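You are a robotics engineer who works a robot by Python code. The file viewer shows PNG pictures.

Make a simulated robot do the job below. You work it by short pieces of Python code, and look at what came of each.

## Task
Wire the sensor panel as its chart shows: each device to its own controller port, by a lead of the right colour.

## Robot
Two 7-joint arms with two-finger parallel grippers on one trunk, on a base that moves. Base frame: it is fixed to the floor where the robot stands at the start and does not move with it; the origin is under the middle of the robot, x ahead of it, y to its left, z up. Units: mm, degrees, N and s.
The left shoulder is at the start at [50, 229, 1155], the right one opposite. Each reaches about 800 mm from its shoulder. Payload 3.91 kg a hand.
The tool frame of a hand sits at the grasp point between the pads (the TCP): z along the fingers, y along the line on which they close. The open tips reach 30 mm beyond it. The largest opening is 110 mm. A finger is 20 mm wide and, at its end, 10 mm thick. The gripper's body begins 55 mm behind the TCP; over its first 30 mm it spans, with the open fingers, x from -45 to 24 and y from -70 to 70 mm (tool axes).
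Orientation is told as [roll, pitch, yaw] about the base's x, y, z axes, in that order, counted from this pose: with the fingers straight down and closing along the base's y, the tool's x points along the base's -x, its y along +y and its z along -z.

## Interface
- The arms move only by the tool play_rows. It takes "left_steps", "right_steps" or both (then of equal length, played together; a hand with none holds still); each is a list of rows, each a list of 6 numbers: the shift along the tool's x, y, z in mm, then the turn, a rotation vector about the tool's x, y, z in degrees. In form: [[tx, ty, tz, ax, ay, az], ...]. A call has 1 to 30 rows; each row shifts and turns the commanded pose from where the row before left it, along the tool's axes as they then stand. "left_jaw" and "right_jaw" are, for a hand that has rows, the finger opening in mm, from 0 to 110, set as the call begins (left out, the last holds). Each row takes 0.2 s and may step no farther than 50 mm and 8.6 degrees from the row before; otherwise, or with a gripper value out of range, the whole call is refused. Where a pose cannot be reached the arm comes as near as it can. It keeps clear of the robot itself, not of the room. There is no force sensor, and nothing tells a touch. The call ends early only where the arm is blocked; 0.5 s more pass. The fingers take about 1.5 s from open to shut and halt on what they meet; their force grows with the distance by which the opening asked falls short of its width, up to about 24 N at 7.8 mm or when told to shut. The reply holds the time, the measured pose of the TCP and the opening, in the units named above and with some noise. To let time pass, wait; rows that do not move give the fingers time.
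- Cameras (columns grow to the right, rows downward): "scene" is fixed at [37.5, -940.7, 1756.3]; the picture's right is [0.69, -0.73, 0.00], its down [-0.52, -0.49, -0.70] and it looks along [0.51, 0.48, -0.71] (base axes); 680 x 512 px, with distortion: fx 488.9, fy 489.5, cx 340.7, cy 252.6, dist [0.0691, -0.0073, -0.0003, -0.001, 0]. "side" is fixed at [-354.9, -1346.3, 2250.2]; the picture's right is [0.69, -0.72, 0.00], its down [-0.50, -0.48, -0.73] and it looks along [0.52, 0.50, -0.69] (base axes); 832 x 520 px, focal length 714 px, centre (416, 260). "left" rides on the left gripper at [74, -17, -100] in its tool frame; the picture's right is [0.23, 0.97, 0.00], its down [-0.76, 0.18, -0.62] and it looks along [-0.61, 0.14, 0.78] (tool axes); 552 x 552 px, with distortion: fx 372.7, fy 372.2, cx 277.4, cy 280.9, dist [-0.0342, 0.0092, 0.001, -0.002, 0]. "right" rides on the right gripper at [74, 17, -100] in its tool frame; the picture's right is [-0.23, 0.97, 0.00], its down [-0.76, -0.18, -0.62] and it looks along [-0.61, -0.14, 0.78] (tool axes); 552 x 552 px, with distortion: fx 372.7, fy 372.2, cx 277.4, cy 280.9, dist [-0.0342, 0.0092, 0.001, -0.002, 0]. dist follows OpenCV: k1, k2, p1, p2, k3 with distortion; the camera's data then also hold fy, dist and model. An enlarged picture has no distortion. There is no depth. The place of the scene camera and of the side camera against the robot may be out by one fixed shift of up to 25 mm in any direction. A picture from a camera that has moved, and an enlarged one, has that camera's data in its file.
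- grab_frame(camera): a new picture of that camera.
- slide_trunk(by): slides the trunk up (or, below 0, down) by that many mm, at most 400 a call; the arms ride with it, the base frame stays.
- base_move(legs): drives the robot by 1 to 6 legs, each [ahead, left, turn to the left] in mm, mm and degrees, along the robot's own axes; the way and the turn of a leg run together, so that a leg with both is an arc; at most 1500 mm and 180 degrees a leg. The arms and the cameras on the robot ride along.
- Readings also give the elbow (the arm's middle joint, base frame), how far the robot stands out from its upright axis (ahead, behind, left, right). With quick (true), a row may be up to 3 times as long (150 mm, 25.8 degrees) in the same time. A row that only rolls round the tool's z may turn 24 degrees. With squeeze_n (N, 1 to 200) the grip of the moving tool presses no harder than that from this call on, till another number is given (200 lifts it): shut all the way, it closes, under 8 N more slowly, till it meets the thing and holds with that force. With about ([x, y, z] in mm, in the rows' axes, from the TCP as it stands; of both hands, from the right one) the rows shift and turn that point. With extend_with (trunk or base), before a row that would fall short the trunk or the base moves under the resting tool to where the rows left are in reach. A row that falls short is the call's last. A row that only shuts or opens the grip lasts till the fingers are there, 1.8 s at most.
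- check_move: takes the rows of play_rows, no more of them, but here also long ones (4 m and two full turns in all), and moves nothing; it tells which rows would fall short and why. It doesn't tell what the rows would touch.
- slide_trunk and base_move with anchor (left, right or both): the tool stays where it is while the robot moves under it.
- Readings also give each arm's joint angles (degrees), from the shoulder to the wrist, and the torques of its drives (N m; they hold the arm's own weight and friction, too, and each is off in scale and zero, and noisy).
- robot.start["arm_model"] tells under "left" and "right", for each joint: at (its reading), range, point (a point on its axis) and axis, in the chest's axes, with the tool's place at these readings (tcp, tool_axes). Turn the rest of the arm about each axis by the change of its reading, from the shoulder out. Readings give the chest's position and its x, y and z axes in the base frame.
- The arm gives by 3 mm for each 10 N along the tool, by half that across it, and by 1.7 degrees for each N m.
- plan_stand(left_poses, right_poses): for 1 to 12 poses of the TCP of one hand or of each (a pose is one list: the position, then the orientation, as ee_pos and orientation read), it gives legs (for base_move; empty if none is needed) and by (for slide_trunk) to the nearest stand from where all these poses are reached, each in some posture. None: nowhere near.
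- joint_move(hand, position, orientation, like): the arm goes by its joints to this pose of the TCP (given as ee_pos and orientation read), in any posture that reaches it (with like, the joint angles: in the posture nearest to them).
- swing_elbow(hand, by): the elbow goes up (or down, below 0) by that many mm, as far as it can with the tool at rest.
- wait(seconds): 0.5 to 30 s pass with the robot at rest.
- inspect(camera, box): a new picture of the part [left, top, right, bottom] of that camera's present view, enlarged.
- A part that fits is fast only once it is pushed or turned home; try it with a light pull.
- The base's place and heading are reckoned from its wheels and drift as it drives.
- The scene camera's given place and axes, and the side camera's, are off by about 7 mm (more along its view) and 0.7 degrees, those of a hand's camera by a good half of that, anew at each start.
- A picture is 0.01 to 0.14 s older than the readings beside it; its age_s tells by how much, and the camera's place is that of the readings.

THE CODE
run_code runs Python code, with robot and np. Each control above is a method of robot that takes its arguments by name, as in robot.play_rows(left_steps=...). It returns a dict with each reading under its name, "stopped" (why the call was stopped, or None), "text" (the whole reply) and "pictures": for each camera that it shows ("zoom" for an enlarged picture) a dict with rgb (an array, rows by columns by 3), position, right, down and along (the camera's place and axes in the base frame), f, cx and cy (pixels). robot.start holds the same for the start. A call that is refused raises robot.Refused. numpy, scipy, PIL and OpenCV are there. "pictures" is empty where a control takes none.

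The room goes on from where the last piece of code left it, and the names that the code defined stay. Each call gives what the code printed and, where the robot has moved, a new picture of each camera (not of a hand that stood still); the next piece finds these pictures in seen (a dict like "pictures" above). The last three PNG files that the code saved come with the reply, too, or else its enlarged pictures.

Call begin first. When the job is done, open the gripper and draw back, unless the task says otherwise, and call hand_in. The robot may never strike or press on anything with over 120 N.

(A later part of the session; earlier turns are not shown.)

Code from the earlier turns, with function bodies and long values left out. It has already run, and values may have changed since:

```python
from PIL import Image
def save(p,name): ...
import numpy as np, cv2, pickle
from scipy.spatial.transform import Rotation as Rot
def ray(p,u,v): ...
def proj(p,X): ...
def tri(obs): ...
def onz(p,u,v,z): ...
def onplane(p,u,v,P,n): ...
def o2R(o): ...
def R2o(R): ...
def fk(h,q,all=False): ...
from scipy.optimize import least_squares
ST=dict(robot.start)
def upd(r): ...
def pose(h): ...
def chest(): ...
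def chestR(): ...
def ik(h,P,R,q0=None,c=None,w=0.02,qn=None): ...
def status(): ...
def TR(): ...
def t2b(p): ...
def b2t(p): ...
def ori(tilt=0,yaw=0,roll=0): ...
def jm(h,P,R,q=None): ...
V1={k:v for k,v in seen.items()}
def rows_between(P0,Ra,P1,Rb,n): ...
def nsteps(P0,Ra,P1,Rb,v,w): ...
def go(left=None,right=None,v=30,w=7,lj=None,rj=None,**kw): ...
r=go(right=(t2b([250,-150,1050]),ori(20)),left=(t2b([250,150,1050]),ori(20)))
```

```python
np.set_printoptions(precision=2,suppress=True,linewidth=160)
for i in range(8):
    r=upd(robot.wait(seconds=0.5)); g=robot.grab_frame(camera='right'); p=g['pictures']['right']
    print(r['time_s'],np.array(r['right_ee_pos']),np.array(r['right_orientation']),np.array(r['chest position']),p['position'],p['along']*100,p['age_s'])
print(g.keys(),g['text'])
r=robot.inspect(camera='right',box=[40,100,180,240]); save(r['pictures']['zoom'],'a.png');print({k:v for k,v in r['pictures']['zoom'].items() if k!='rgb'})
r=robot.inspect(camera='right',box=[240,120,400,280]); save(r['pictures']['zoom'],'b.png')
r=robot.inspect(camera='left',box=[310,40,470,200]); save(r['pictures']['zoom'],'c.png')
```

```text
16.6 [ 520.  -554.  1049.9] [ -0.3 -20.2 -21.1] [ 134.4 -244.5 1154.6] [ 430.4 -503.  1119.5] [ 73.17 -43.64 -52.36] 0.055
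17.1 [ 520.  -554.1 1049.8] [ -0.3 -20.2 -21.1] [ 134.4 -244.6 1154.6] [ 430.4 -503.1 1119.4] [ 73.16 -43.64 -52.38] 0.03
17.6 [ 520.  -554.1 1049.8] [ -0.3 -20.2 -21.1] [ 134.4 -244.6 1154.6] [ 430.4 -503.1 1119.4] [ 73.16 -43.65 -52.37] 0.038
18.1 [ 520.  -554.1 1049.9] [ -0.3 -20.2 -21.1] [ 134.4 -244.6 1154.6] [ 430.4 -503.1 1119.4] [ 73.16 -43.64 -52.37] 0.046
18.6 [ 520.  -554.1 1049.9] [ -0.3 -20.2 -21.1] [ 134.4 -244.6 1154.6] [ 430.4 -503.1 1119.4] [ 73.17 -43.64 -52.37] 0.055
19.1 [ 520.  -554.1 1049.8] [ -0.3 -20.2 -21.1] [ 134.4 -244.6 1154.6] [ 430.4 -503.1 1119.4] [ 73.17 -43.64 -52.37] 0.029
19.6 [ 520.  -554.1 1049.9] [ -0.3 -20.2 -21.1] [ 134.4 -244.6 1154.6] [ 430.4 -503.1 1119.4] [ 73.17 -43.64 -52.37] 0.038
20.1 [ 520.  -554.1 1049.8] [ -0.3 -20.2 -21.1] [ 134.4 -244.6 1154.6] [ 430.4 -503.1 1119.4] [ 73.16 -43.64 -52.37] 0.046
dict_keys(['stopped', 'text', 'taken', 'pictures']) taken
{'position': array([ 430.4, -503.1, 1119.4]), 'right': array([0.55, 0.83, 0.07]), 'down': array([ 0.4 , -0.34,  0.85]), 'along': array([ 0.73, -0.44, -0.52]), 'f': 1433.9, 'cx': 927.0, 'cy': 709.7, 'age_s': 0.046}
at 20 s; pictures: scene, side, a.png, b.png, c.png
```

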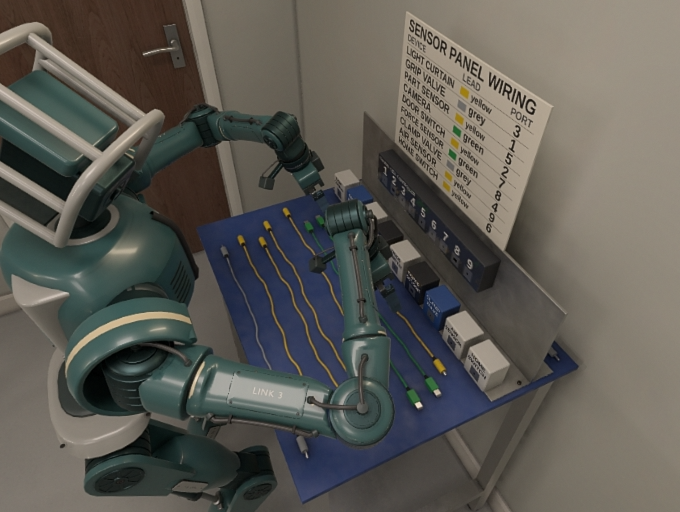

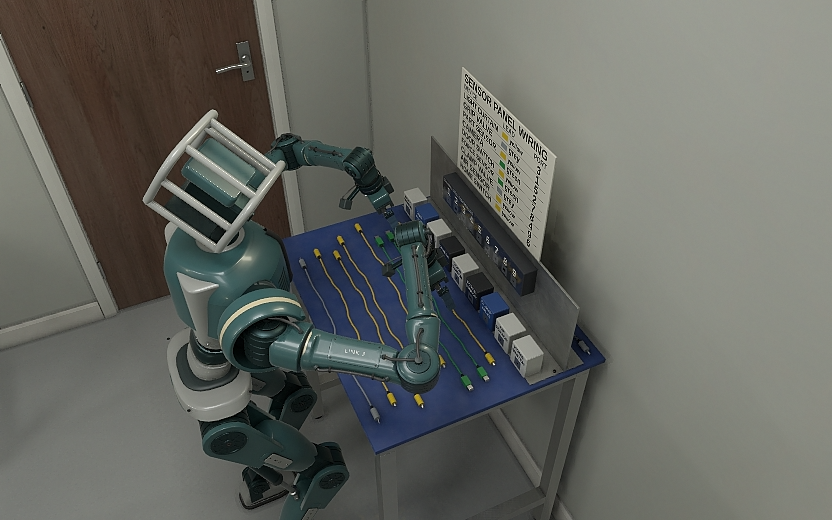

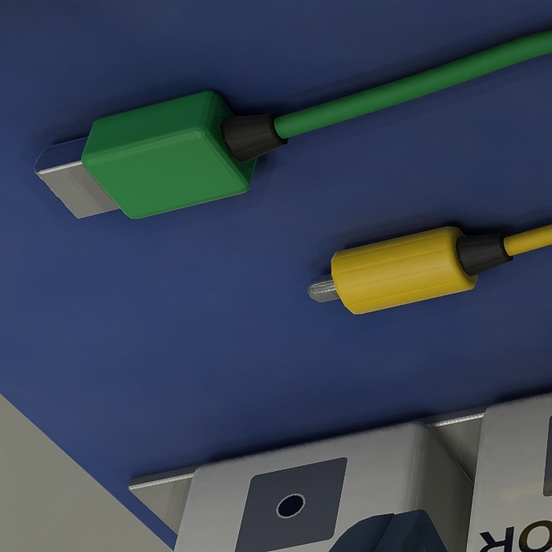

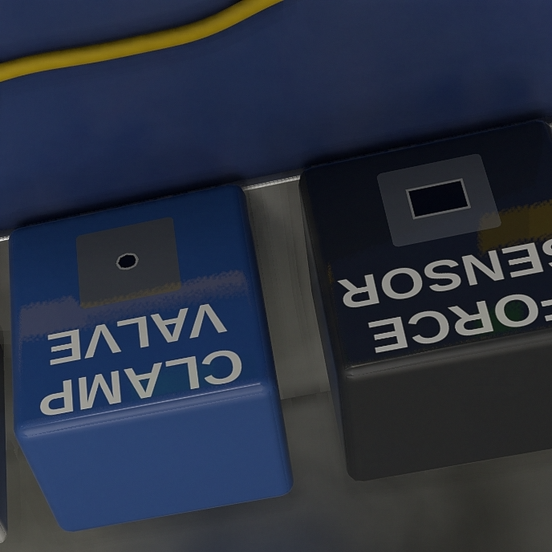

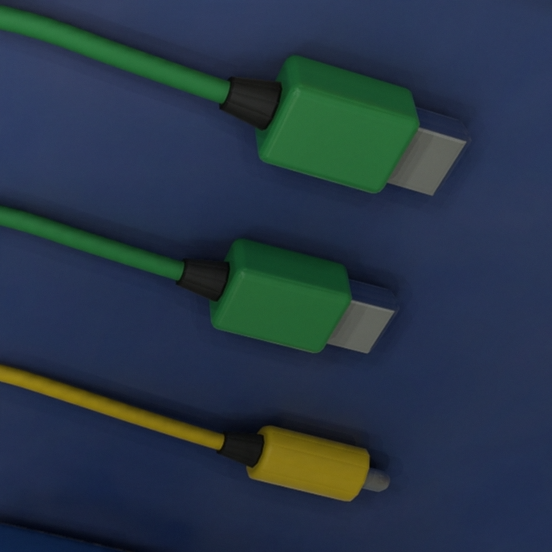

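```python
DEV=['light','grip','part','camera','door','force','clamp','air','home']
KIND=dict(light='y',grip='g',part='y',camera='e',door='y',force='e',clamp='g',air='y',home='y')
PORT=dict(light=3,grip=1,part=5,camera=2,door=7,force=8,clamp=4,air=9,home=6)
for d in DEV: KIND['p%d'%PORT[d]]=KIND[d]
SOCK={d:np.array([404,310-80*i,880.]) for i,d in enumerate(DEV)}
for i in range(1,10): SOCK['p%d'%i]=np.array([465,163-43*(i-1),1003.])
CORR={'left':np.zeros(6),'right':np.zeros(6)}
def fixcam(p,h,c=None):
    if h not in CORR: return p
    c=CORR[h] if c is None else c
    M=np.stack([p['right'],p['down'],p['along']],1); q=dict(p)
    q['position']=np.array(p['position'])+M@c[:3]
    M2=M@Rot.from_rotvec(np.radians(c[3:])).as_matrix()
    q['right'],q['down'],q['along']=M2.T; return q
def grab(h): return robot.grab_frame(camera=h)['pictures'][h]
def zoom(h,X,p=None,half=46):
    p=p or grab(h)
    u,v=proj(fixcam(p,h),X); H,W=p['rgb'].shape[:2]
    u=np.clip(u,half,W-half);v=np.clip(v,half,H-half)
    return robot.inspect(camera=h,box=[int(u-half),int(v-half),int(u-half)+2*half,int(v-half)+2*half])['pictures']['zoom']
def rect(p,C,ex,ey,hx,hy,res):
    xs=np.arange(-hx,hx+1e-6,res);ys=np.arange(-hy,hy+1e-6,res)
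    G=np.array(C)+xs[None,:,None]*np.array(ex)+ys[:,None,None]*np.array(ey)
    uv=proj(p,G.reshape(-1,3)).reshape(len(ys),len(xs),2).astype(np.float32)
    return cv2.remap(np.ascontiguousarray(p['rgb']).astype(np.uint8),uv[...,0],uv[...,1],cv2.INTER_LINEAR)
def montage(ims,name,cols=4):
    h=max(i.shape[0] for i in ims);w=max(i.shape[1] for i in ims);rows=(len(ims)+cols-1)//cols
    M=np.zeros((rows*h,min(cols,len(ims))*w,3),np.uint8)
    for k,i in enumerate(ims): M[k//cols*h:k//cols*h+i.shape[0],k%cols*w:k%cols*w+i.shape[1]]=i
    Image.fromarray(M).save(name)
ims=[]
for h,ns in [('right',['air','clamp','force','door']),('left',['door','camera','part','grip'])]:
    p=grab(h)
    for n in ns:
        z=zoom(h,t2b(SOCK[n]),p); ims.append(rect(z,t2b(SOCK[n]),-TR()[:,1],[0,0,-1],25,25,0.2))
montage(ims,'a.png')
```

```text
at 20 s; pictures: a.png
```

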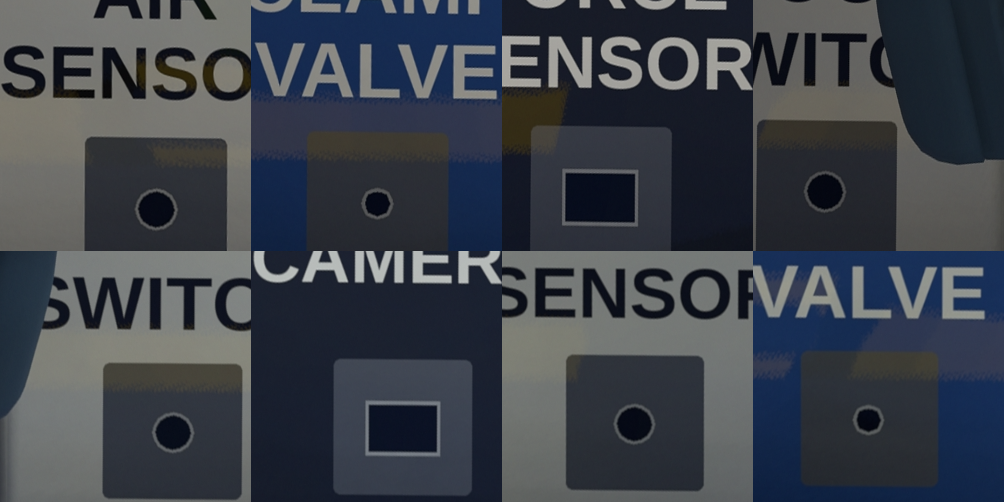

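```python
RES=0.125
def templ(kind,s):
    n=int(11/RES) if kind=='e' else int(7/RES)
    y,x=np.mgrid[-n:n+1,-n:n+1]*RES/s
    if kind=='e': d=np.maximum(np.abs(x)-6.9,np.abs(y)-4.9)
    else: d=np.hypot(x,y)-(3.5 if kind=='y' else 2.5)
    T=np.where(d<0,0.1,np.where(d<0.7,0.9,0.45)).astype(np.float32)
    return cv2.GaussianBlur(T,(0,0),1.5)
def detect(h,n,p=None,rng=22,scales=(0.88,0.94,1,1.06,1.12),C=None):
    C=t2b(SOCK[n]) if C is None else C
    z=zoom(h,C,p); zf=fixcam(z,h); ex=-TR()[:,1];ey=np.array([0,0,-1.])
    im=rect(zf,C,ex,ey,rng,rng,RES); g=im.astype(np.float32).mean(2)
    best=None
    for s in scales:
        T=templ(KIND[n],s); m=cv2.matchTemplate(g,T,cv2.TM_CCOEFF_NORMED); _,sc,_,(x,y)=cv2.minMaxLoc(m)
        if best is None or sc>best[0]:
            dx=dy=0
            if 0<x<m.shape[1]-1 and 0<y<m.shape[0]-1:
                dx=0.5*(m[y,x-1]-m[y,x+1])/(m[y,x-1]-2*sc+m[y,x+1]-1e-9);dy=0.5*(m[y-1,x]-m[y+1,x])/(m[y-1,x]-2*sc+m[y+1,x]-1e-9)
            best=(sc,s,x+dx+T.shape[1]//2,y+dy+T.shape[0]//2)
    sc,s,x,y=best
    X=C+ex*(x*RES-rng)+ey*(y*RES-rng); u,v=proj(zf,X)
    im=im.copy(); cv2.drawMarker(im,(int(round(x)),int(round(y))),(255,0,0),cv2.MARKER_CROSS,20,1); cv2.putText(im,'%s %s %.2f %.2f'%(h[0],n,sc,s),(3,16),0,0.6,(255,255,0),1)
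    cam={k:v for k,v in z.items() if k!='rgb'}
    return dict(h=h,n=n,cam=cam,u=u,v=v,sc=sc,s=s,X=b2t(X),im=im)
for i,d in enumerate(DEV): SOCK[d]=np.array([400,325-83*i,868.])
OBS=[]
def vis(h,p,X):
    u,v=proj(fixcam(p,h),X)
    if ((X-p['position'])@p['along'])<30: return False
    lim=(375-0.125*u if h=='right' else 280+0.155*u)-15
    return 25<u<527 and 25<v<lim
def survey(h,names=None,thr=0.75,rng=22,scales=(0.88,0.94,1,1.06,1.12)):
    p=grab(h); out=[]
    for n in names or SOCK:
        if vis(h,p,t2b(SOCK[n])):
            d=detect(h,n,p,rng,scales); out.append(d)
    return out
o=survey('right')+survey('left')
for d in o: print(d['h'],d['n'],round(d['sc'],2),d['s'],d['X'])
montage([cv2.resize(d['im'],(200,200)) for d in o],'a.png',5)
```

```text
right door 0.95 1 [400.    -1.4  870.73]
right force 0.94 1 [400.   -85.3  869.56]
right clamp 0.95 0.94 [ 400.   -169.59  868.4 ]
right air 0.97 1 [ 400.   -254.26  867.24]
right home 0.97 1 [ 400.   -339.35  866.05]
left light 0.9 0.94 [400.   312.18 875.98]
left grip 0.96 0.94 [400.   230.49 875.17]
left part 0.98 0.94 [400.   148.41 874.36]
left camera 0.93 0.94 [400.    65.85 873.52]
left door 0.97 0.94 [400.   -17.11 872.69]
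at 20 s; pictures: a.png
```

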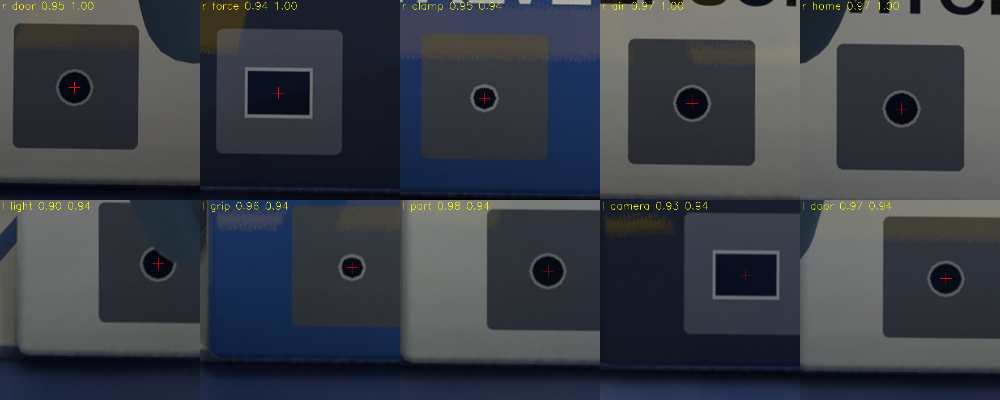

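```python
OBS+= [d for d in o if d['sc']>0.92]
for i,d in enumerate(DEV): SOCK[d]=np.array([392,310-80*i,878.])
for i in range(1,10): SOCK['p%d'%i]=np.array([455,163-44*(i-1),1000.])
PS=[([260,150,1060],35,0,0),([300,200,1030],25,-30,0),([290,150,980],15,25,0),([320,170,960],25,0,10),([220,230,1120],30,-25,-10),([350,150,1060],25,0,0)]
ALL=[]
for P,t,y,ro in PS:
    r=go(left=(t2b(P),ori(t,y,ro)),right=(t2b([P[0],-P[1],P[2]]),ori(t,-y,-ro)))
    upd(robot.wait(seconds=0.6))
    o=survey('right')+survey('left'); ALL+=o
    print([(d['h'][0],d['n'],round(d['sc'],2)) for d in o])
montage([cv2.resize(d['im'],(110,110)) for d in ALL],'a.png',12)
```

```text
left at [ 260.21  148.23 1060.  ] err [ 0.21 -1.77  0.  ] [0.07 0.4  0.04] w 110.1
right at [ 260.16 -149.75 1060.  ] err [0.16 0.25 0.  ] [0.07 0.19 0.  ] w 109.7
[('r', 'door', 0.96), ('r', 'force', 0.94), ('r', 'clamp', 0.93), ('r', 'air', 0.95), ('r', 'home', 0.97), ('r', 'p4', 0.94), ('r', 'p5', 0.28), ('r', 'p6', 0.97), ('r', 'p7', 0.97), ('r', 'p8', 0.93), ('r', 'p9', 0.97), ('l', 'light', 0.95), ('l', 'grip', 0.95), ('l', 'part', 0.95), ('l', 'camera', 0.97), ('l', 'door', 0.94), ('l', 'p1', 0.95), ('l', 'p2', 0.98), ('l', 'p3', 0.98), ('l', 'p4', 0.27), ('l', 'p5', 0.29)]
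left at [ 300.63  200.8  1031.3 ] err [0.63 0.8  1.3 ] [-0.18 -0.26  0.14] w 110.1
right at [ 301.09 -201.35 1031.8 ] err [ 1.09 -1.35  1.8 ] [ 0.15 -0.38  0.14] w 109.7
[('r', 'camera', 0.37), ('r', 'door', 0.34), ('r', 'force', 0.93), ('r', 'clamp', 0.96), ('r', 'air', 0.95), ('l', 'light', 0.97), ('l', 'grip', 0.95), ('l', 'part', 0.98), ('l', 'camera', 0.96), ('l', 'door', 0.35), ('l', 'force', 0.63)]
left at [289.02 150.82 978.6 ] err [-0.98  0.82 -1.4 ] [0.37 0.23 0.3 ] w 110.1
right at [ 289.89 -149.81  978.3 ] err [-0.11  0.19 -1.7 ] [-0.47  0.35 -0.16] w 109.7
[('r', 'force', 0.57), ('r', 'clamp', 0.95), ('r', 'air', 0.96), ('r', 'home', 0.95), ('l', 'light', 0.95), ('l', 'grip', 0.96), ('l', 'part', 0.96), ('l', 'camera', 0.97)]
left at [321.61 168.29 960.1 ] err [ 1.61 -1.71  0.1 ] [ 0.22 -0.19  0.03] w 110.1
right at [ 317.86 -171.03  960.7 ] err [-2.14 -1.03  0.7 ] [ 0.  -0.   0.1] w 109.7
[('r', 'force', 0.78), ('r', 'clamp', 0.84), ('r', 'air', 0.92), ('r', 'home', 0.94), ('l', 'light', 0.94), ('l', 'grip', 0.94), ('l', 'part', 0.95), ('l', 'camera', 0.96)]
left at [ 219.35  233.1  1120.7 ] err [-0.65  3.1   0.7 ] [-0.01 -0.13 -0.45] w 110.1
right at [ 221.23 -229.96 1119.7 ] err [ 1.23  0.04 -0.3 ] [ 0.19 -0.19  0.  ] w 109.7
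[('r', 'light', 0.57), ('r', 'grip', 0.88), ('r', 'part', 0.98), ('r', 'camera', 0.6), ('r', 'door', 0.98), ('r', 'force', 0.94), ('r', 'clamp', 0.96), ('r', 'air', 0.96), ('r', 'home', 0.95), ('r', 'p1', 0.28), ('r', 'p2', 0.34), ('r', 'p3', 0.4), ('r', 'p4', 0.51), ('r', 'p5', 0.97), ('r', 'p6', 0.98), ('r', 'p7', 0.96), ('r', 'p8', 0.82), ('r', 'p9', 0.97), ('l', 'light', 0.97), ('l', 'grip', 0.96), ('l', 'part', 0.98), ('l', 'camera', 0.98), ('l', 'door', 0.98), ('l', 'force', 0.67), ('l', 'clamp', 0.94), ('l', 'air', 0.35), ('l', 'home', 0.35), ('l', 'p1', 0.97), ('l', 'p2', 0.96), ('l', 'p3', 0.98), ('l', 'p4', 0.97), ('l', 'p5', 0.98), ('l', 'p6', 0.99), ('l', 'p7', 0.98), ('l', 'p8', 0.38), ('l', 'p9', 0.44)]
left at [ 350.03  149.5  1058.8 ] err [ 0.03 -0.5  -1.2 ] [-0.17  0.06  0.32] w 110.1
right at [ 349.25 -147.7  1059.3 ] err [-0.75  2.3  -0.7 ] [-0.17  0.07  0.02] w 109.7
[('r', 'force', 0.9), ('r', 'clamp', 0.95), ('r', 'air', 0.94), ('r', 'home', 0.96), ('r', 'p5', 0.97), ('r', 'p6', 0.27), ('r', 'p7', 0.94), ('r', 'p8', 0.91), ('r', 'p9', 0.94), ('l', 'light', 0.97), ('l', 'grip', 0.97), ('l', 'part', 0.94), ('l', 'camera', 0.96), ('l', 'p1', 0.93), ('l', 'p2', 0.97), ('l', 'p3', 0.96), ('l', 'p4', 0.23)]
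at 33 s; pictures: scene, right, left, side, a.png
```

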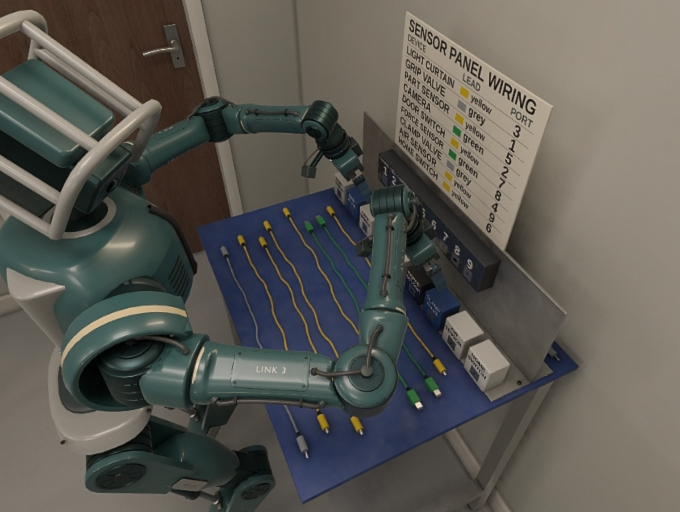

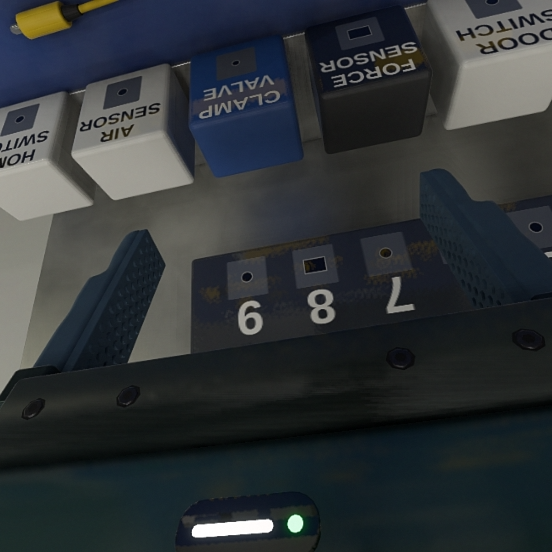

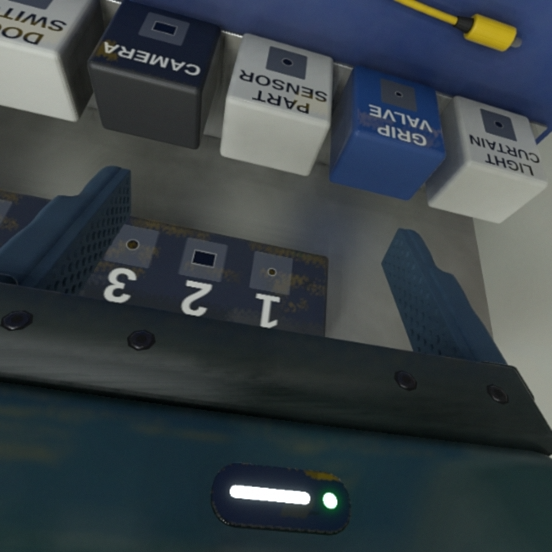

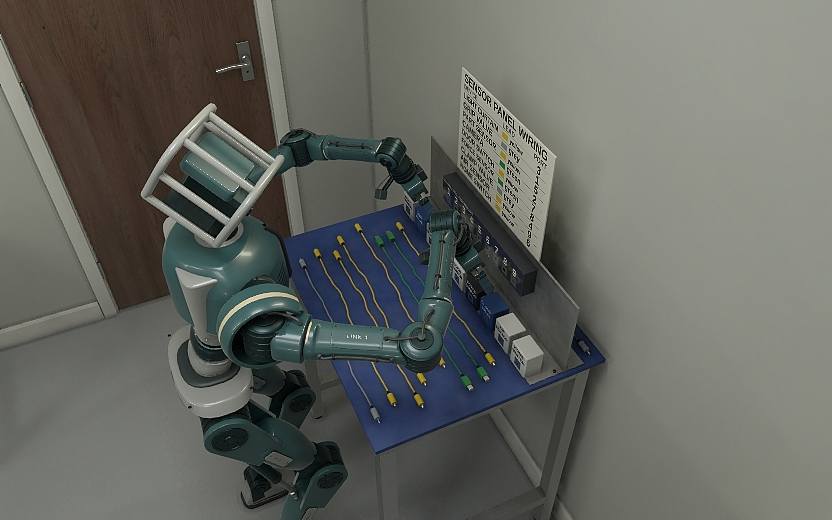

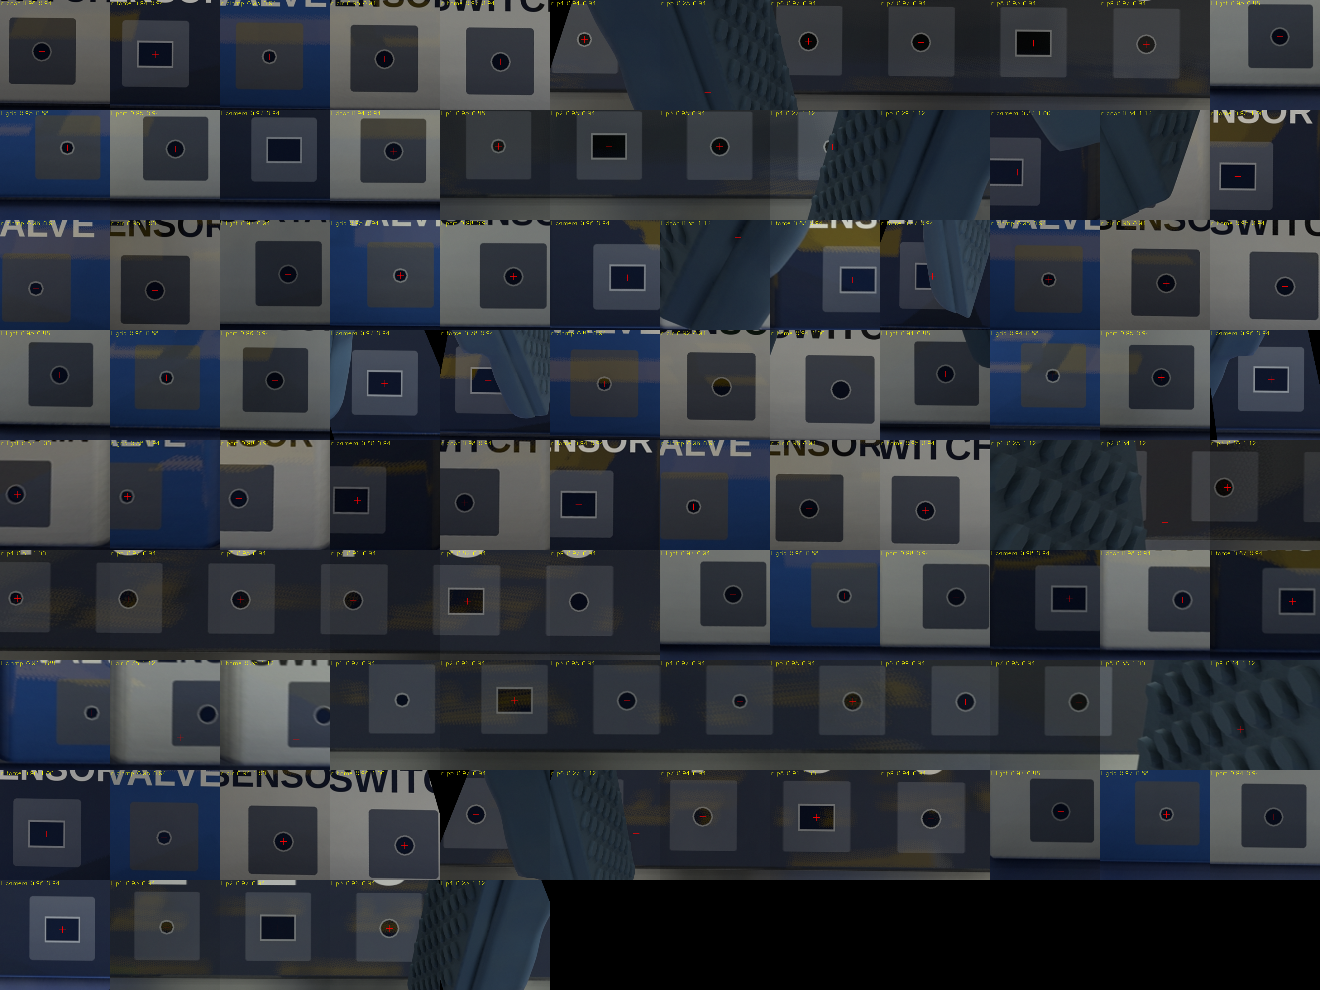

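```python
OBS+=[d for d in ALL if d['sc']>0.88]
def bundle(OBS,fixc=False):
    names=sorted(set(d['n'] for d in OBS))
    x0=np.r_[CORR['left'],CORR['right'],np.concatenate([SOCK[n] for n in names])]
    def res(x):
        C={'left':x[:6],'right':x[6:12]}; out=[]
        for d in OBS:
            i=names.index(d['n']); X=t2b(x[12+3*i:15+3*i]); p=fixcam(d['cam'],d['h'],C[d['h']])
            Y=X-p['position']; z=Y@p['along']
            out+= [(Y@p['right']/z-(d['u']-p['cx'])/p['f'])*z,(Y@p['down']/z-(d['v']-p['cy'])/p['f'])*z]
        return np.r_[out,x[:3]*0.02,x[6:9]*0.02,x[3:6]*0.1,x[9:12]*0.1]
    s=least_squares(res,x0,loss='soft_l1',f_scale=0.3)
    r=s.fun[:-12].reshape(-1,2)
    cov=np.linalg.pinv(s.jac.T@s.jac)*np.mean(r**2)
    print('rms',np.sqrt(np.mean(r**2)),'max',np.abs(r).max()); print(s.x[:6],s.x[6:12]); print('sd',np.sqrt(np.diag(cov))[:12])
    return s.x,names,r
x,names,res_=bundle(OBS)
for n in SOCK:
    if n in names: i=names.index(n); print(n,x[12+3*i:15+3*i],sum(d['n']==n for d in OBS))
```

```text
rms 0.4383225366413345 max 1.4799496430504142
[ 3.51  5.16 -6.34  0.65  0.09  0.48] [-2.21 -3.13 -4.95 -0.56 -0.29  0.17]
sd [1.27 1.57 0.81 0.12 0.14 0.12 1.21 1.46 0.79 0.09 0.14 0.14]
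light [388.28 310.9  885.9 ] 6
grip [386.71 230.53 886.17] 7
part [386.14 150.45 885.3 ] 8
camera [383.83  71.41 886.22] 7
door [384.61  -9.92 883.97] 6
force [382.17 -90.56 884.44] 5
clamp [ 382.09 -170.    882.74] 7
air [ 380.25 -250.01  883.25] 7
home [ 378.79 -329.4   883.38] 6
p1 [ 444.85  164.82 1011.23] 3
p2 [ 443.34  121.38 1011.28] 3
p3 [ 442.04   78.17 1011.26] 3
p4 [ 444.24   32.4  1009.38] 2
p5 [ 444.07  -11.87 1008.85] 3
p6 [ 443.35  -55.57 1008.59] 3
p7 [ 442.88  -99.6  1008.24] 4
p8 [ 442.82 -143.53 1007.92] 2
p9 [ 441.45 -187.53 1007.88] 3
at 33 s; pictures: none, as the robot has not moved
```

```python
last=None
for d,r in zip(OBS,res_):
    key=(d['h'],tuple(np.round(d['cam']['position']/5)))
    if key!=last: print('\n',d['h'],b2t(d['cam']['position']),end=': '); last=key
    print(d['n'],r,end=' ')
print()
for h in ['left','right']:
    p=grab(h);P,R=pose(h); print(R.T@(p['position']-P),R.T@np.stack([p['right'],p['down'],p['along']],1)*100)
    cp,cR=chest(); Pk,Rk=fk(h,ST[h+'_joint angles']); print('fk diff',cp+cR@Pk-P)
```

```text
right [ 147.76 -133.72 1119.4 ]: door [ 0.74 -0.51] force [ 0.23 -0.76] clamp [ 0.51 -1.08] air [ 0.1  -0.89] home [ 0.09 -0.78] 
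 left [ 145.5   134.52 1120.2 ]: grip [-0.98 -0.77] part [-1.23 -0.74] camera [-0.66 -0.49] door [-1.48 -0.59] 
 right [ 142.76 -133.83 1101.1 ]: door [-0.19  0.37] force [-0.59  0.31] clamp [-0.34 -0.05] air [-0.75  0.28] home [-0.73  0.55] p4 [0.01 0.15] p6 [-0.25  0.04] p7 [-0.32  0.02] p8 [-0.3   0.06] p9 [-0.32  0.12] 
 left [ 143.14  130.39 1101.8 ]: light [ 0.01 -0.29] grip [ 0.36 -0.19] part [ 0.4  -0.38] camera [ 1.03 -0.27] door [ 0.22 -0.8 ] p1 [ 0.32 -0.07] p2 [ 0.53 -0.07] p3 [ 0.71 -0.07] 
 right [ 196.23 -241.27 1090.7 ]: force [-0.26  0.7 ] clamp [-0.13  0.64] air [0.18 0.74] 
 left [ 196.19  239.45 1089.7 ]: light [-0.29  0.76] grip [-0.07  0.9 ] part [0.05 0.97] camera [-0.21  1.  ] 
 right [ 209.05  -93.21 1056.3 ]: clamp [-0.06 -0.03] air [-0.3   0.15] home [-0.19  0.04] 
 left [ 210.33   93.49 1057.2 ]: light [-0.06  0.32] grip [-0.1   0.38] part [-0.61  0.06] camera [-0.07  0.34] 
 right [ 211.39 -136.28 1016.5 ]: air [ 0.39 -0.21] home [0.5  0.01] 
 left [ 213.72  133.41 1016.1 ]: light [ 0.43 -0.64] grip [ 0.83 -0.35] part [ 0.64 -0.48] camera [ 1.05 -0.16] 
 right [ 116.76 -279.17 1169.2 ]: part [ 0.97 -0.09] door [-0.03  0.28] force [ 0.01 -0.05] clamp [-0.24 -0.06] air [-0.28  0.13] home [-0.04  0.34] p5 [ 0.03 -0.02] p6 [ 0.22 -0.05] p7 [ 0.04 -0.03] p9 [0.01 0.08] 
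 left [ 116.49  280.94 1173.  ]: light [ 0.04 -0.31] grip [-0.06 -0.03] part [0.15 0.22] camera [0.2  0.49] door [0.28 0.77] clamp [-0.15  0.65] p1 [-0.07 -0.27] p2 [-0.06 -0.24] p3 [-0.02 -0.18] p4 [ 0.04 -0.15] p5 [ 0.01 -0.08] p6 [0.06 0.02] p7 [0.01 0.15] 
 right [ 241.13 -133.32 1118.8 ]: force [ 0.16 -0.3 ] clamp [ 0.53 -0.17] air [ 0.11 -0.22] home [ 0.09 -0.25] p5 [-0.01  0.1 ] p7 [ 0.18 -0.13] p8 [ 0.3  -0.05] p9 [ 0.29 -0.24] 
 left [ 242.47  132.02 1118.4 ]: light [-0.01  0.44] grip [0.03 0.29] part [-0.48  0.28] camera [-0.2  -0.19] p1 [-0.22  0.73] p2 [-0.35  0.51] p3 [-0.62  0.31] 
[ 72.47 -17.39 -99.28] [[ 22.7  -76.19 -60.68]
 [ 97.39  17.9   13.95]
 [  0.23 -62.26  78.25]]
fk diff [ 0.9  -0.02  1.26]
[ 72.75  15.2  -99.81] [[-22.93 -76.13 -60.65]
 [ 97.33 -17.82 -14.44]
 [  0.18 -62.35  78.18]]
fk diff [ 0.6  -0.95  0.31]
at 33 s; pictures: none, as the robot has not moved
```

```python
CMD={h:(t2b([350,s*150,1060]),ori(25)) for h,s in (('left',1),('right',-1))}
def go(left=None,right=None,v=30,w=7,lj=None,rj=None,quiet=False,**kw):
    T={h:(np.array(t[0],float),t[1]) for h,t in (('left',left),('right',right)) if t is not None}
    n=max(nsteps(*CMD[h],*t,v,w) for h,t in T.items())
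    rows={h:rows_between(*CMD[h],*t,n) for h,t in T.items()}
    ok=True
    for i in range(0,n,30):
        a={h+'_steps':rows[h][i:i+30] for h in T}
        if lj is not None: a['left_jaw']=lj
        if rj is not None: a['right_jaw']=rj
        r=upd(robot.play_rows(**a,**kw))
        if r['stopped']: print(r['text'].split('left_ee_pos')[0]);ok=False;break
    for h,t in T.items():
        CMD[h]=t if ok else pose(h)
        P,R=pose(h)
        if not quiet or not ok: print(h,'at',b2t(P),'err',(P-t[0])@TR(),np.degrees(Rot.from_matrix(R@t[1].T).as_rotvec())@TR(),'w',ST[h+'_width'])
    return ok
def jaw(lj=None,rj=None,n=1,**kw):
    a={}
    if lj is not None: a.update(left_steps=[[0]*6]*n,left_jaw=lj)
    if rj is not None: a.update(right_steps=[[0]*6]*n,right_jaw=rj)
    r=upd(robot.play_rows(**a,**kw)); print('widths',ST['left_width'],ST['right_width']); return r
go(left=(t2b([200,200,1000]),ori(10)),right=(t2b([200,-200,1000]),ori(10)))
FT=[];ims=[]
def toolpt(h,x): P,R=pose(h); return P+R@np.array(x,float)
CORR['left']=x[:6].copy();CORR['right']=x[6:12].copy()
for w in (110,20):
    jaw(w,w); upd(robot.wait(seconds=0.6))
    for h in ('left','right'):
        for s in (-1,1):
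            z=zoom(h,toolpt(h,[0,s*(w/2+3),25])); FT.append((h,s,ST[h+'_width'],z,pose(h)))
            im=z['rgb'].copy(); im=np.clip(im*1.8,0,255).astype(np.uint8)
            for xx in (-10,10):
                for yy in (0,10):
                    u,v=proj(fixcam(z,h),toolpt(h,[xx,s*(ST[h+'_width']/2+yy),30])); cv2.drawMarker(im,(int(u),int(v)),(255,0,0),cv2.MARKER_CROSS,12,1)
            ims.append(im)
montage(ims[:4],'a.png',2);montage(ims[4:],'b.png',2)
```

```text
left at [198.75 198.83 999.3 ] err [-1.25 -1.17 -0.7 ] [-0.39 -0.1   0.23] w 110.1
right at [ 200.91 -198.59  997.8 ] err [ 0.91  1.41 -2.2 ] [-0.1   0.3   0.28] w 109.7
widths 110.1 109.7
widths 19.5 20.0
at 38 s; pictures: scene, right, left, side, a.png, b.png
```

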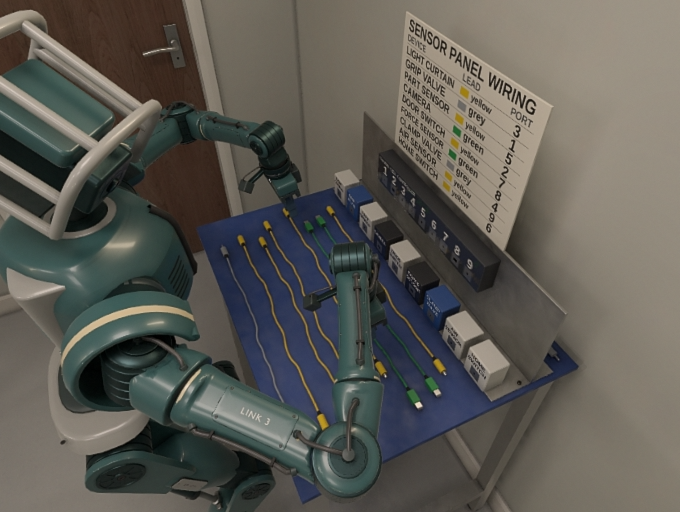

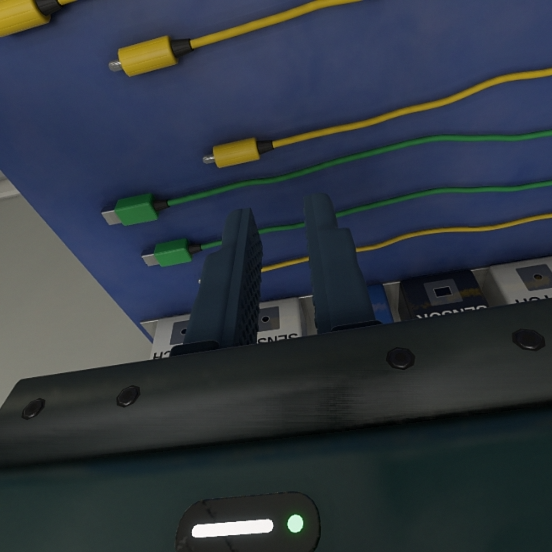

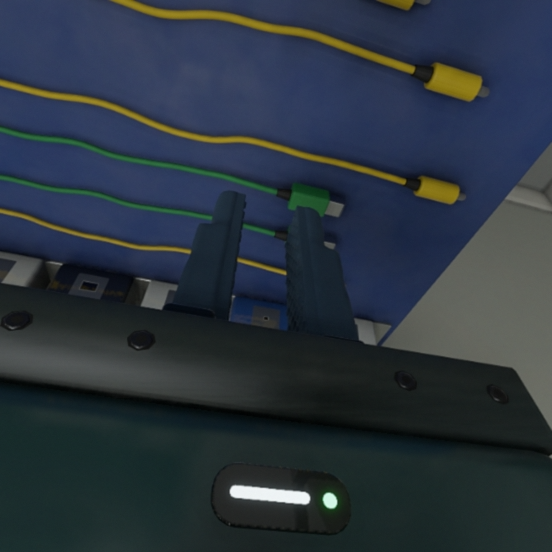

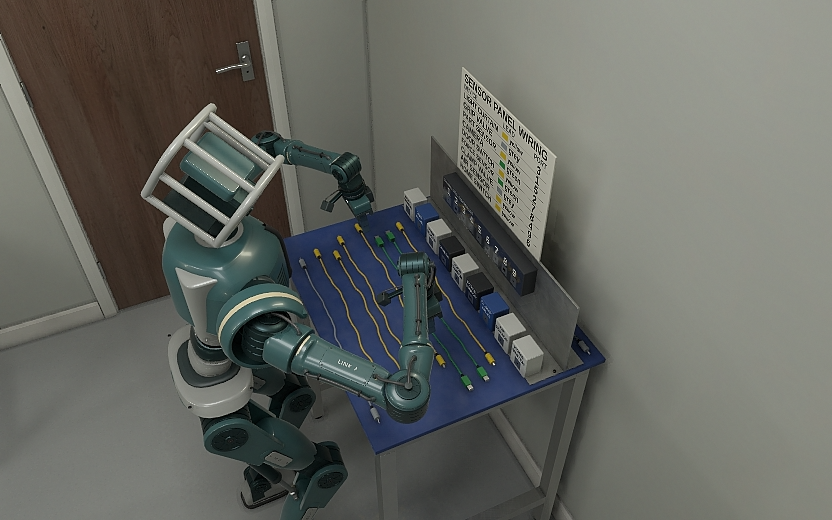

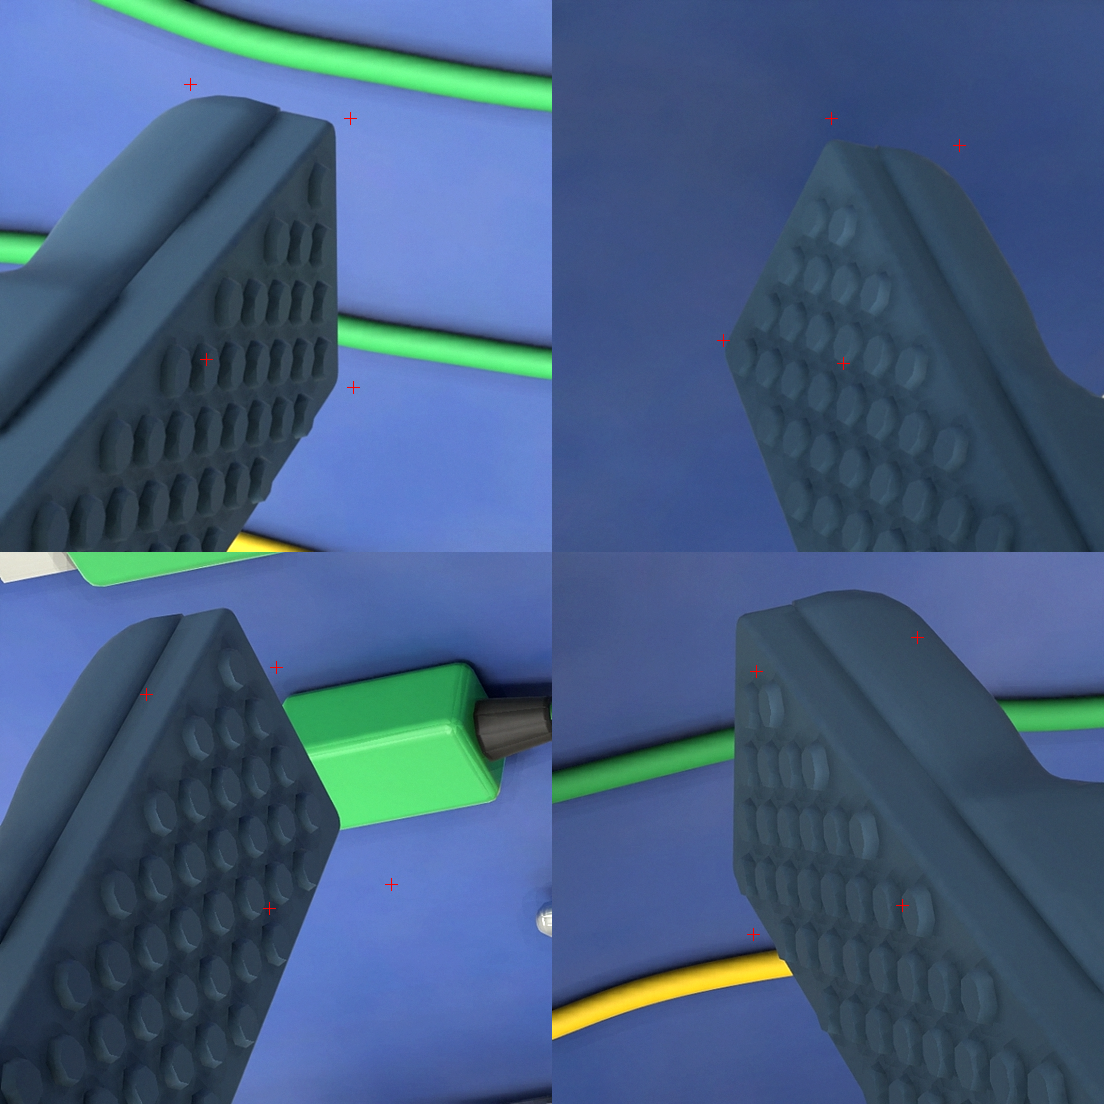

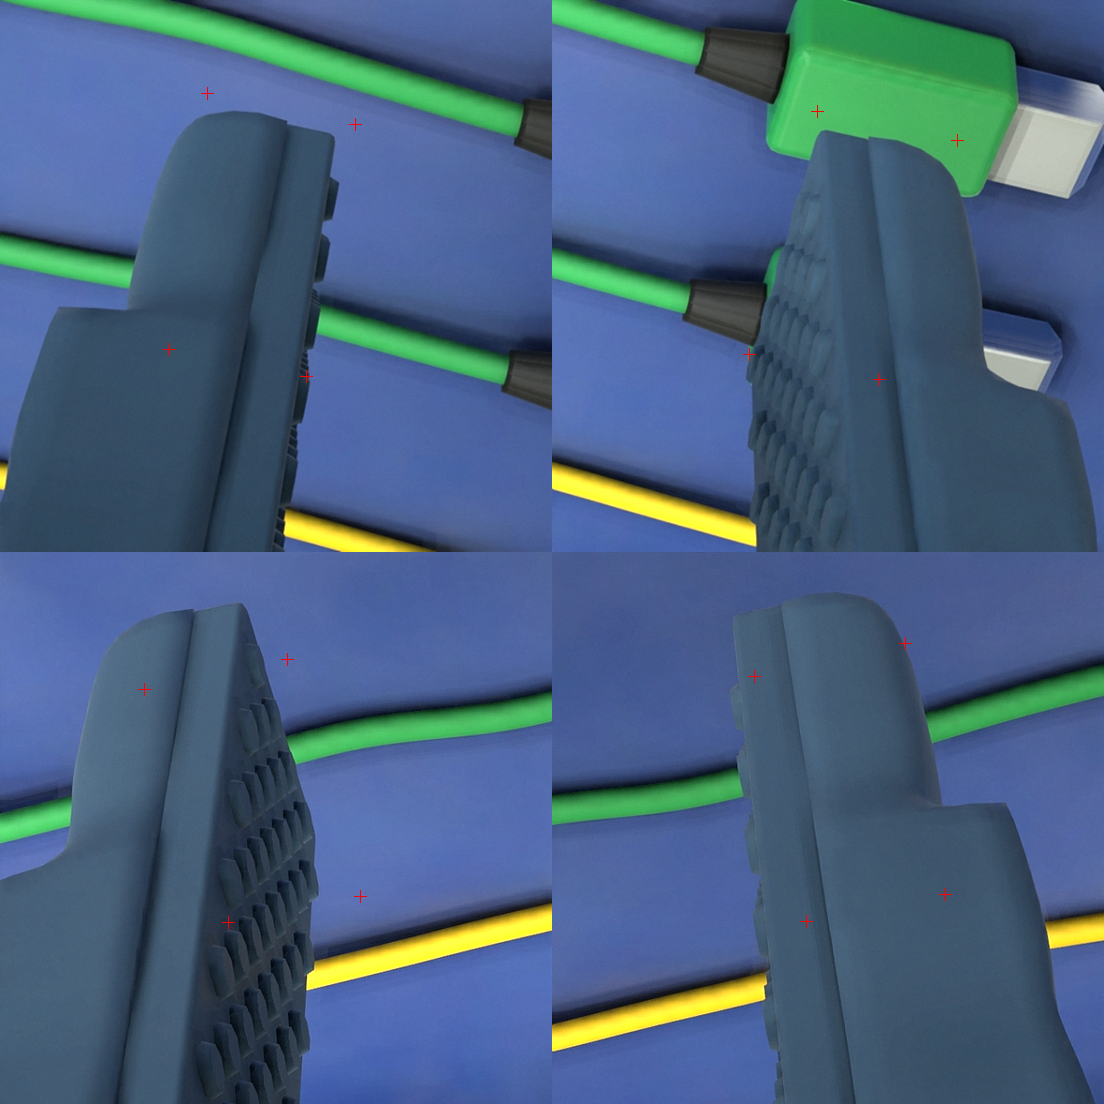

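```python
FO=[(0,10,336,121),(0,-10,338,386),(1,10,280,137),(1,-10,171,355),(2,10,228,54),(2,-10,342,272),(3,10,185,63),(3,-10,181,321),(4,10,336,134),(5,10,267,129),(6,10,243,50),(7,10,181,63)]
keys=[];
for d in OBS:
    k=(d['h'],tuple(np.round(d['cam']['position']/5)))
    for j,(hh,pp) in enumerate(keys):
        if hh==d['h'] and np.linalg.norm(pp-d['cam']['position'])<2: d['k']=j;break
    else: keys.append((d['h'],d['cam']['position'])); d['k']=len(keys)-1
def panel(g):
    # g: x,y,z of door socket (base), yaw, dF, dL, dz of port 5, dev pitch, port pitch
    Rz=Rot.from_euler('z',g[3],degrees=True).as_matrix(); o={}
    for i,d in enumerate(DEV): o[d]=g[:3]+Rz@np.array([0,(4-i)*g[7],0])
    for i in range(1,10): o['p%d'%i]=g[:3]+Rz@np.array([g[4],g[5]+(5-i)*g[8],g[6]])
    return o
def cres(p,X,u,v):
    Y=X-p['position']; z=Y@p['along']
    return [(Y@p['right']/z-(u-p['cx'])/p['f'])*z,(Y@p['down']/z-(v-p['cy'])/p['f'])*z]
def res2(x):
    C={'left':x[:6],'right':x[6:12]}; g=x[12:21]; dpad=x[21]; off=x[22:].reshape(-1,6); o=panel(g); out=[]
    for d in OBS:
        p=fixcam(d['cam'],d['h'],C[d['h']]+off[d['k']]); out+=cres(p,o[d['n']],d['u'],d['v'])
    out=list(np.array(out)/0.1)
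    for i,xx,u,v in FO:
        h,s,w,z,(P,R)=FT[i]; w=110 if w>100 else 20
        out+=list(np.array(cres(fixcam(z,h,C[h]),P+R@np.array([xx,s*(w/2+dpad),30]),u,v))/0.25)
    return np.r_[out,(off/np.array([.7,.7,.7,.15,.15,.15])).ravel(),x[:3]/4,x[6:9]/4,x[3:6]/.4,x[9:12]/.4]
x0=np.r_[np.zeros(12),t2b([384,-10,884]),-21.8,60,0,125,80,44,0.8,np.zeros(6*len(keys))]
s=least_squares(res2,x0,loss='soft_l1',f_scale=2); X2=s.x
print(X2[:6],X2[6:12],X2[12:22]); n=2*len(OBS); print('rms',np.sqrt(np.mean(s.fun[:n]**2))*0.1, s.fun[n:n+24]*0.25)
print(X2[22:].reshape(-1,6)); print('sd',np.sqrt(np.diag(np.linalg.inv(s.jac.T@s.jac)))[:22])
```

```text
[ 4.68  3.61 -7.17  0.3  -0.03 -0.09] [-0.3   1.3  -4.58 -0.41 -0.05 -0.31] [ 696.02 -472.42  886.76  -21.58   59.89    0.01  124.68   79.8    43.88    0.76]
rms 0.01985096211855883 [ 0.02 -0.01  0.09  0.12 -0.15 -0.01 -0.19  0.06  0.01 -0.04  0.16  0.36  0.04 -0.15  0.11  0.56 -0.15 -0.17  0.3  -0.15 -0.09 -0.17 -0.05 -0.13]
[[ 0.09 -0.36 -0.6   0.12 -0.07 -0.  ]
 [-0.64 -0.37  0.03  0.07 -0.02 -0.04]
 [-0.41 -0.18  0.17 -0.    0.01  0.  ]
 [ 0.89  0.01  0.08  0.02  0.01  0.11]
 [-0.4   0.06  1.12 -0.08 -0.14 -0.04]
 [ 0.11  0.52  0.25 -0.12 -0.04  0.08]
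 [-0.11 -0.29 -0.6   0.03 -0.09 -0.02]
 [-0.27  0.22 -0.78 -0.01 -0.01 -0.12]
 [-0.26 -0.25  0.18  0.04  0.01 -0.03]
 [ 0.46  0.14 -0.07 -0.01  0.06 -0.03]
 [-0.52  0.06  0.31  0.04 -0.01 -0.03]
 [ 0.54 -0.19  0.99  0.    0.06 -0.03]
 [ 0.21 -0.65 -0.23  0.03  0.07  0.05]
 [-0.01  1.28 -1.69 -0.05  0.08  0.02]]
sd [0.28 0.38 0.48 0.13 0.09 0.06 0.29 0.37 0.48 0.13 0.1  0.06 0.5  0.32 0.48 0.07 0.26 0.05 0.2  0.1  0.06 0.14]
at 38 s; pictures: none, as the robot has not moved
```

```python
def res3(y):
    x=X2.copy(); x[:16]=y[:16]; x[16:21]=[60,0,125,80,44]; x[21:]=y[16:]; return res2(x)
s=least_squares(res3,np.r_[X2[:16],X2[21:]],loss='soft_l1',f_scale=2); y=s.x; print(y[:17],np.sqrt(np.mean(s.fun[:n]**2))*0.1)
CORR['left']=y[:6].copy();CORR['right']=y[6:12].copy()
TA=float(y[15]); ZS=float(y[14]); TO=y[12:15]-TR()@np.array([385,0,ZS]); print(TA,TO,ZS)
for i,d in enumerate(DEV): SOCK[d]=np.array([385,(4-i)*80,ZS])
for i in range(1,10): SOCK['p%d'%i]=np.array([445,(5-i)*44,ZS+125])
jaw(70,70)
PV=[]
def zs(h,Xt,half=46): return fixcam(zoom(h,t2b(Xt),half=half),h)
ims=[]
for P,t,yw in [([230,250,950],5,0),([330,210,950],10,90)]:
    go(left=(t2b(P),ori(t,yw)),right=(t2b([P[0],-P[1],P[2]]),ori(t,-yw))); upd(robot.wait(seconds=0.6))
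    pv={'left':fixcam(grab('left'),'left'),'right':fixcam(grab('right'),'right')};PV.append(pv)
    ims+=[pv['left']['rgb'],pv['right']['rgb']]
montage(ims,'a.png',2); status()
```

```text
[   4.8     3.6    -7.28    0.29   -0.05   -0.1    -0.44    1.3    -4.69   -0.42   -0.01   -0.3   696.49 -472.62  886.3   -21.57    0.79] 0.019931880986273798
-21.57357100564234 [ 338.46 -331.06    0.  ] 886.3014402129708
widths 70.2 69.9
left at [229.6  249.46 949.2 ] err [-0.4  -0.54 -0.8 ] [-0.3  -0.1   0.15] w 70.2
right at [ 229.36 -249.27  947.8 ] err [-0.64  0.73 -2.2 ] [0.2  0.   0.39] w 69.9
left at [330.73 207.72 950.1 ] err [ 0.73 -2.28  0.1 ] [-0.2   0.1   0.49] w 70.2
right at [ 329.7  -210.67  948.8 ] err [-0.3  -0.67 -1.2 ] [ 0.1   0.2  -0.06] w 69.9
left [ 722.3 -259.5  949.9] [ 0.  -9.9 68.8] w 70.2 q [  73.4   27.5  -67.2   75.2   64.2 -106.8  131.4] elb [ 567.   -30.8 1087.8]
right [ 567.5 -648.1  948.7] [  -0.2   -9.9 -111.5] w 69.9 q [  74.2   30.7  -68.9   76.5   66.2 -105.6  130.7] elb [ 296.7 -704.3 1095.7]
t 44.3 base [135.3, -242.4, -21.3] chest [134.5, -243.7, 1163.0] [609.0, 295.0, 429.0, 443.0] [-381.0, 122.0]
at 44 s; pictures: scene, right, left, side, a.png
```

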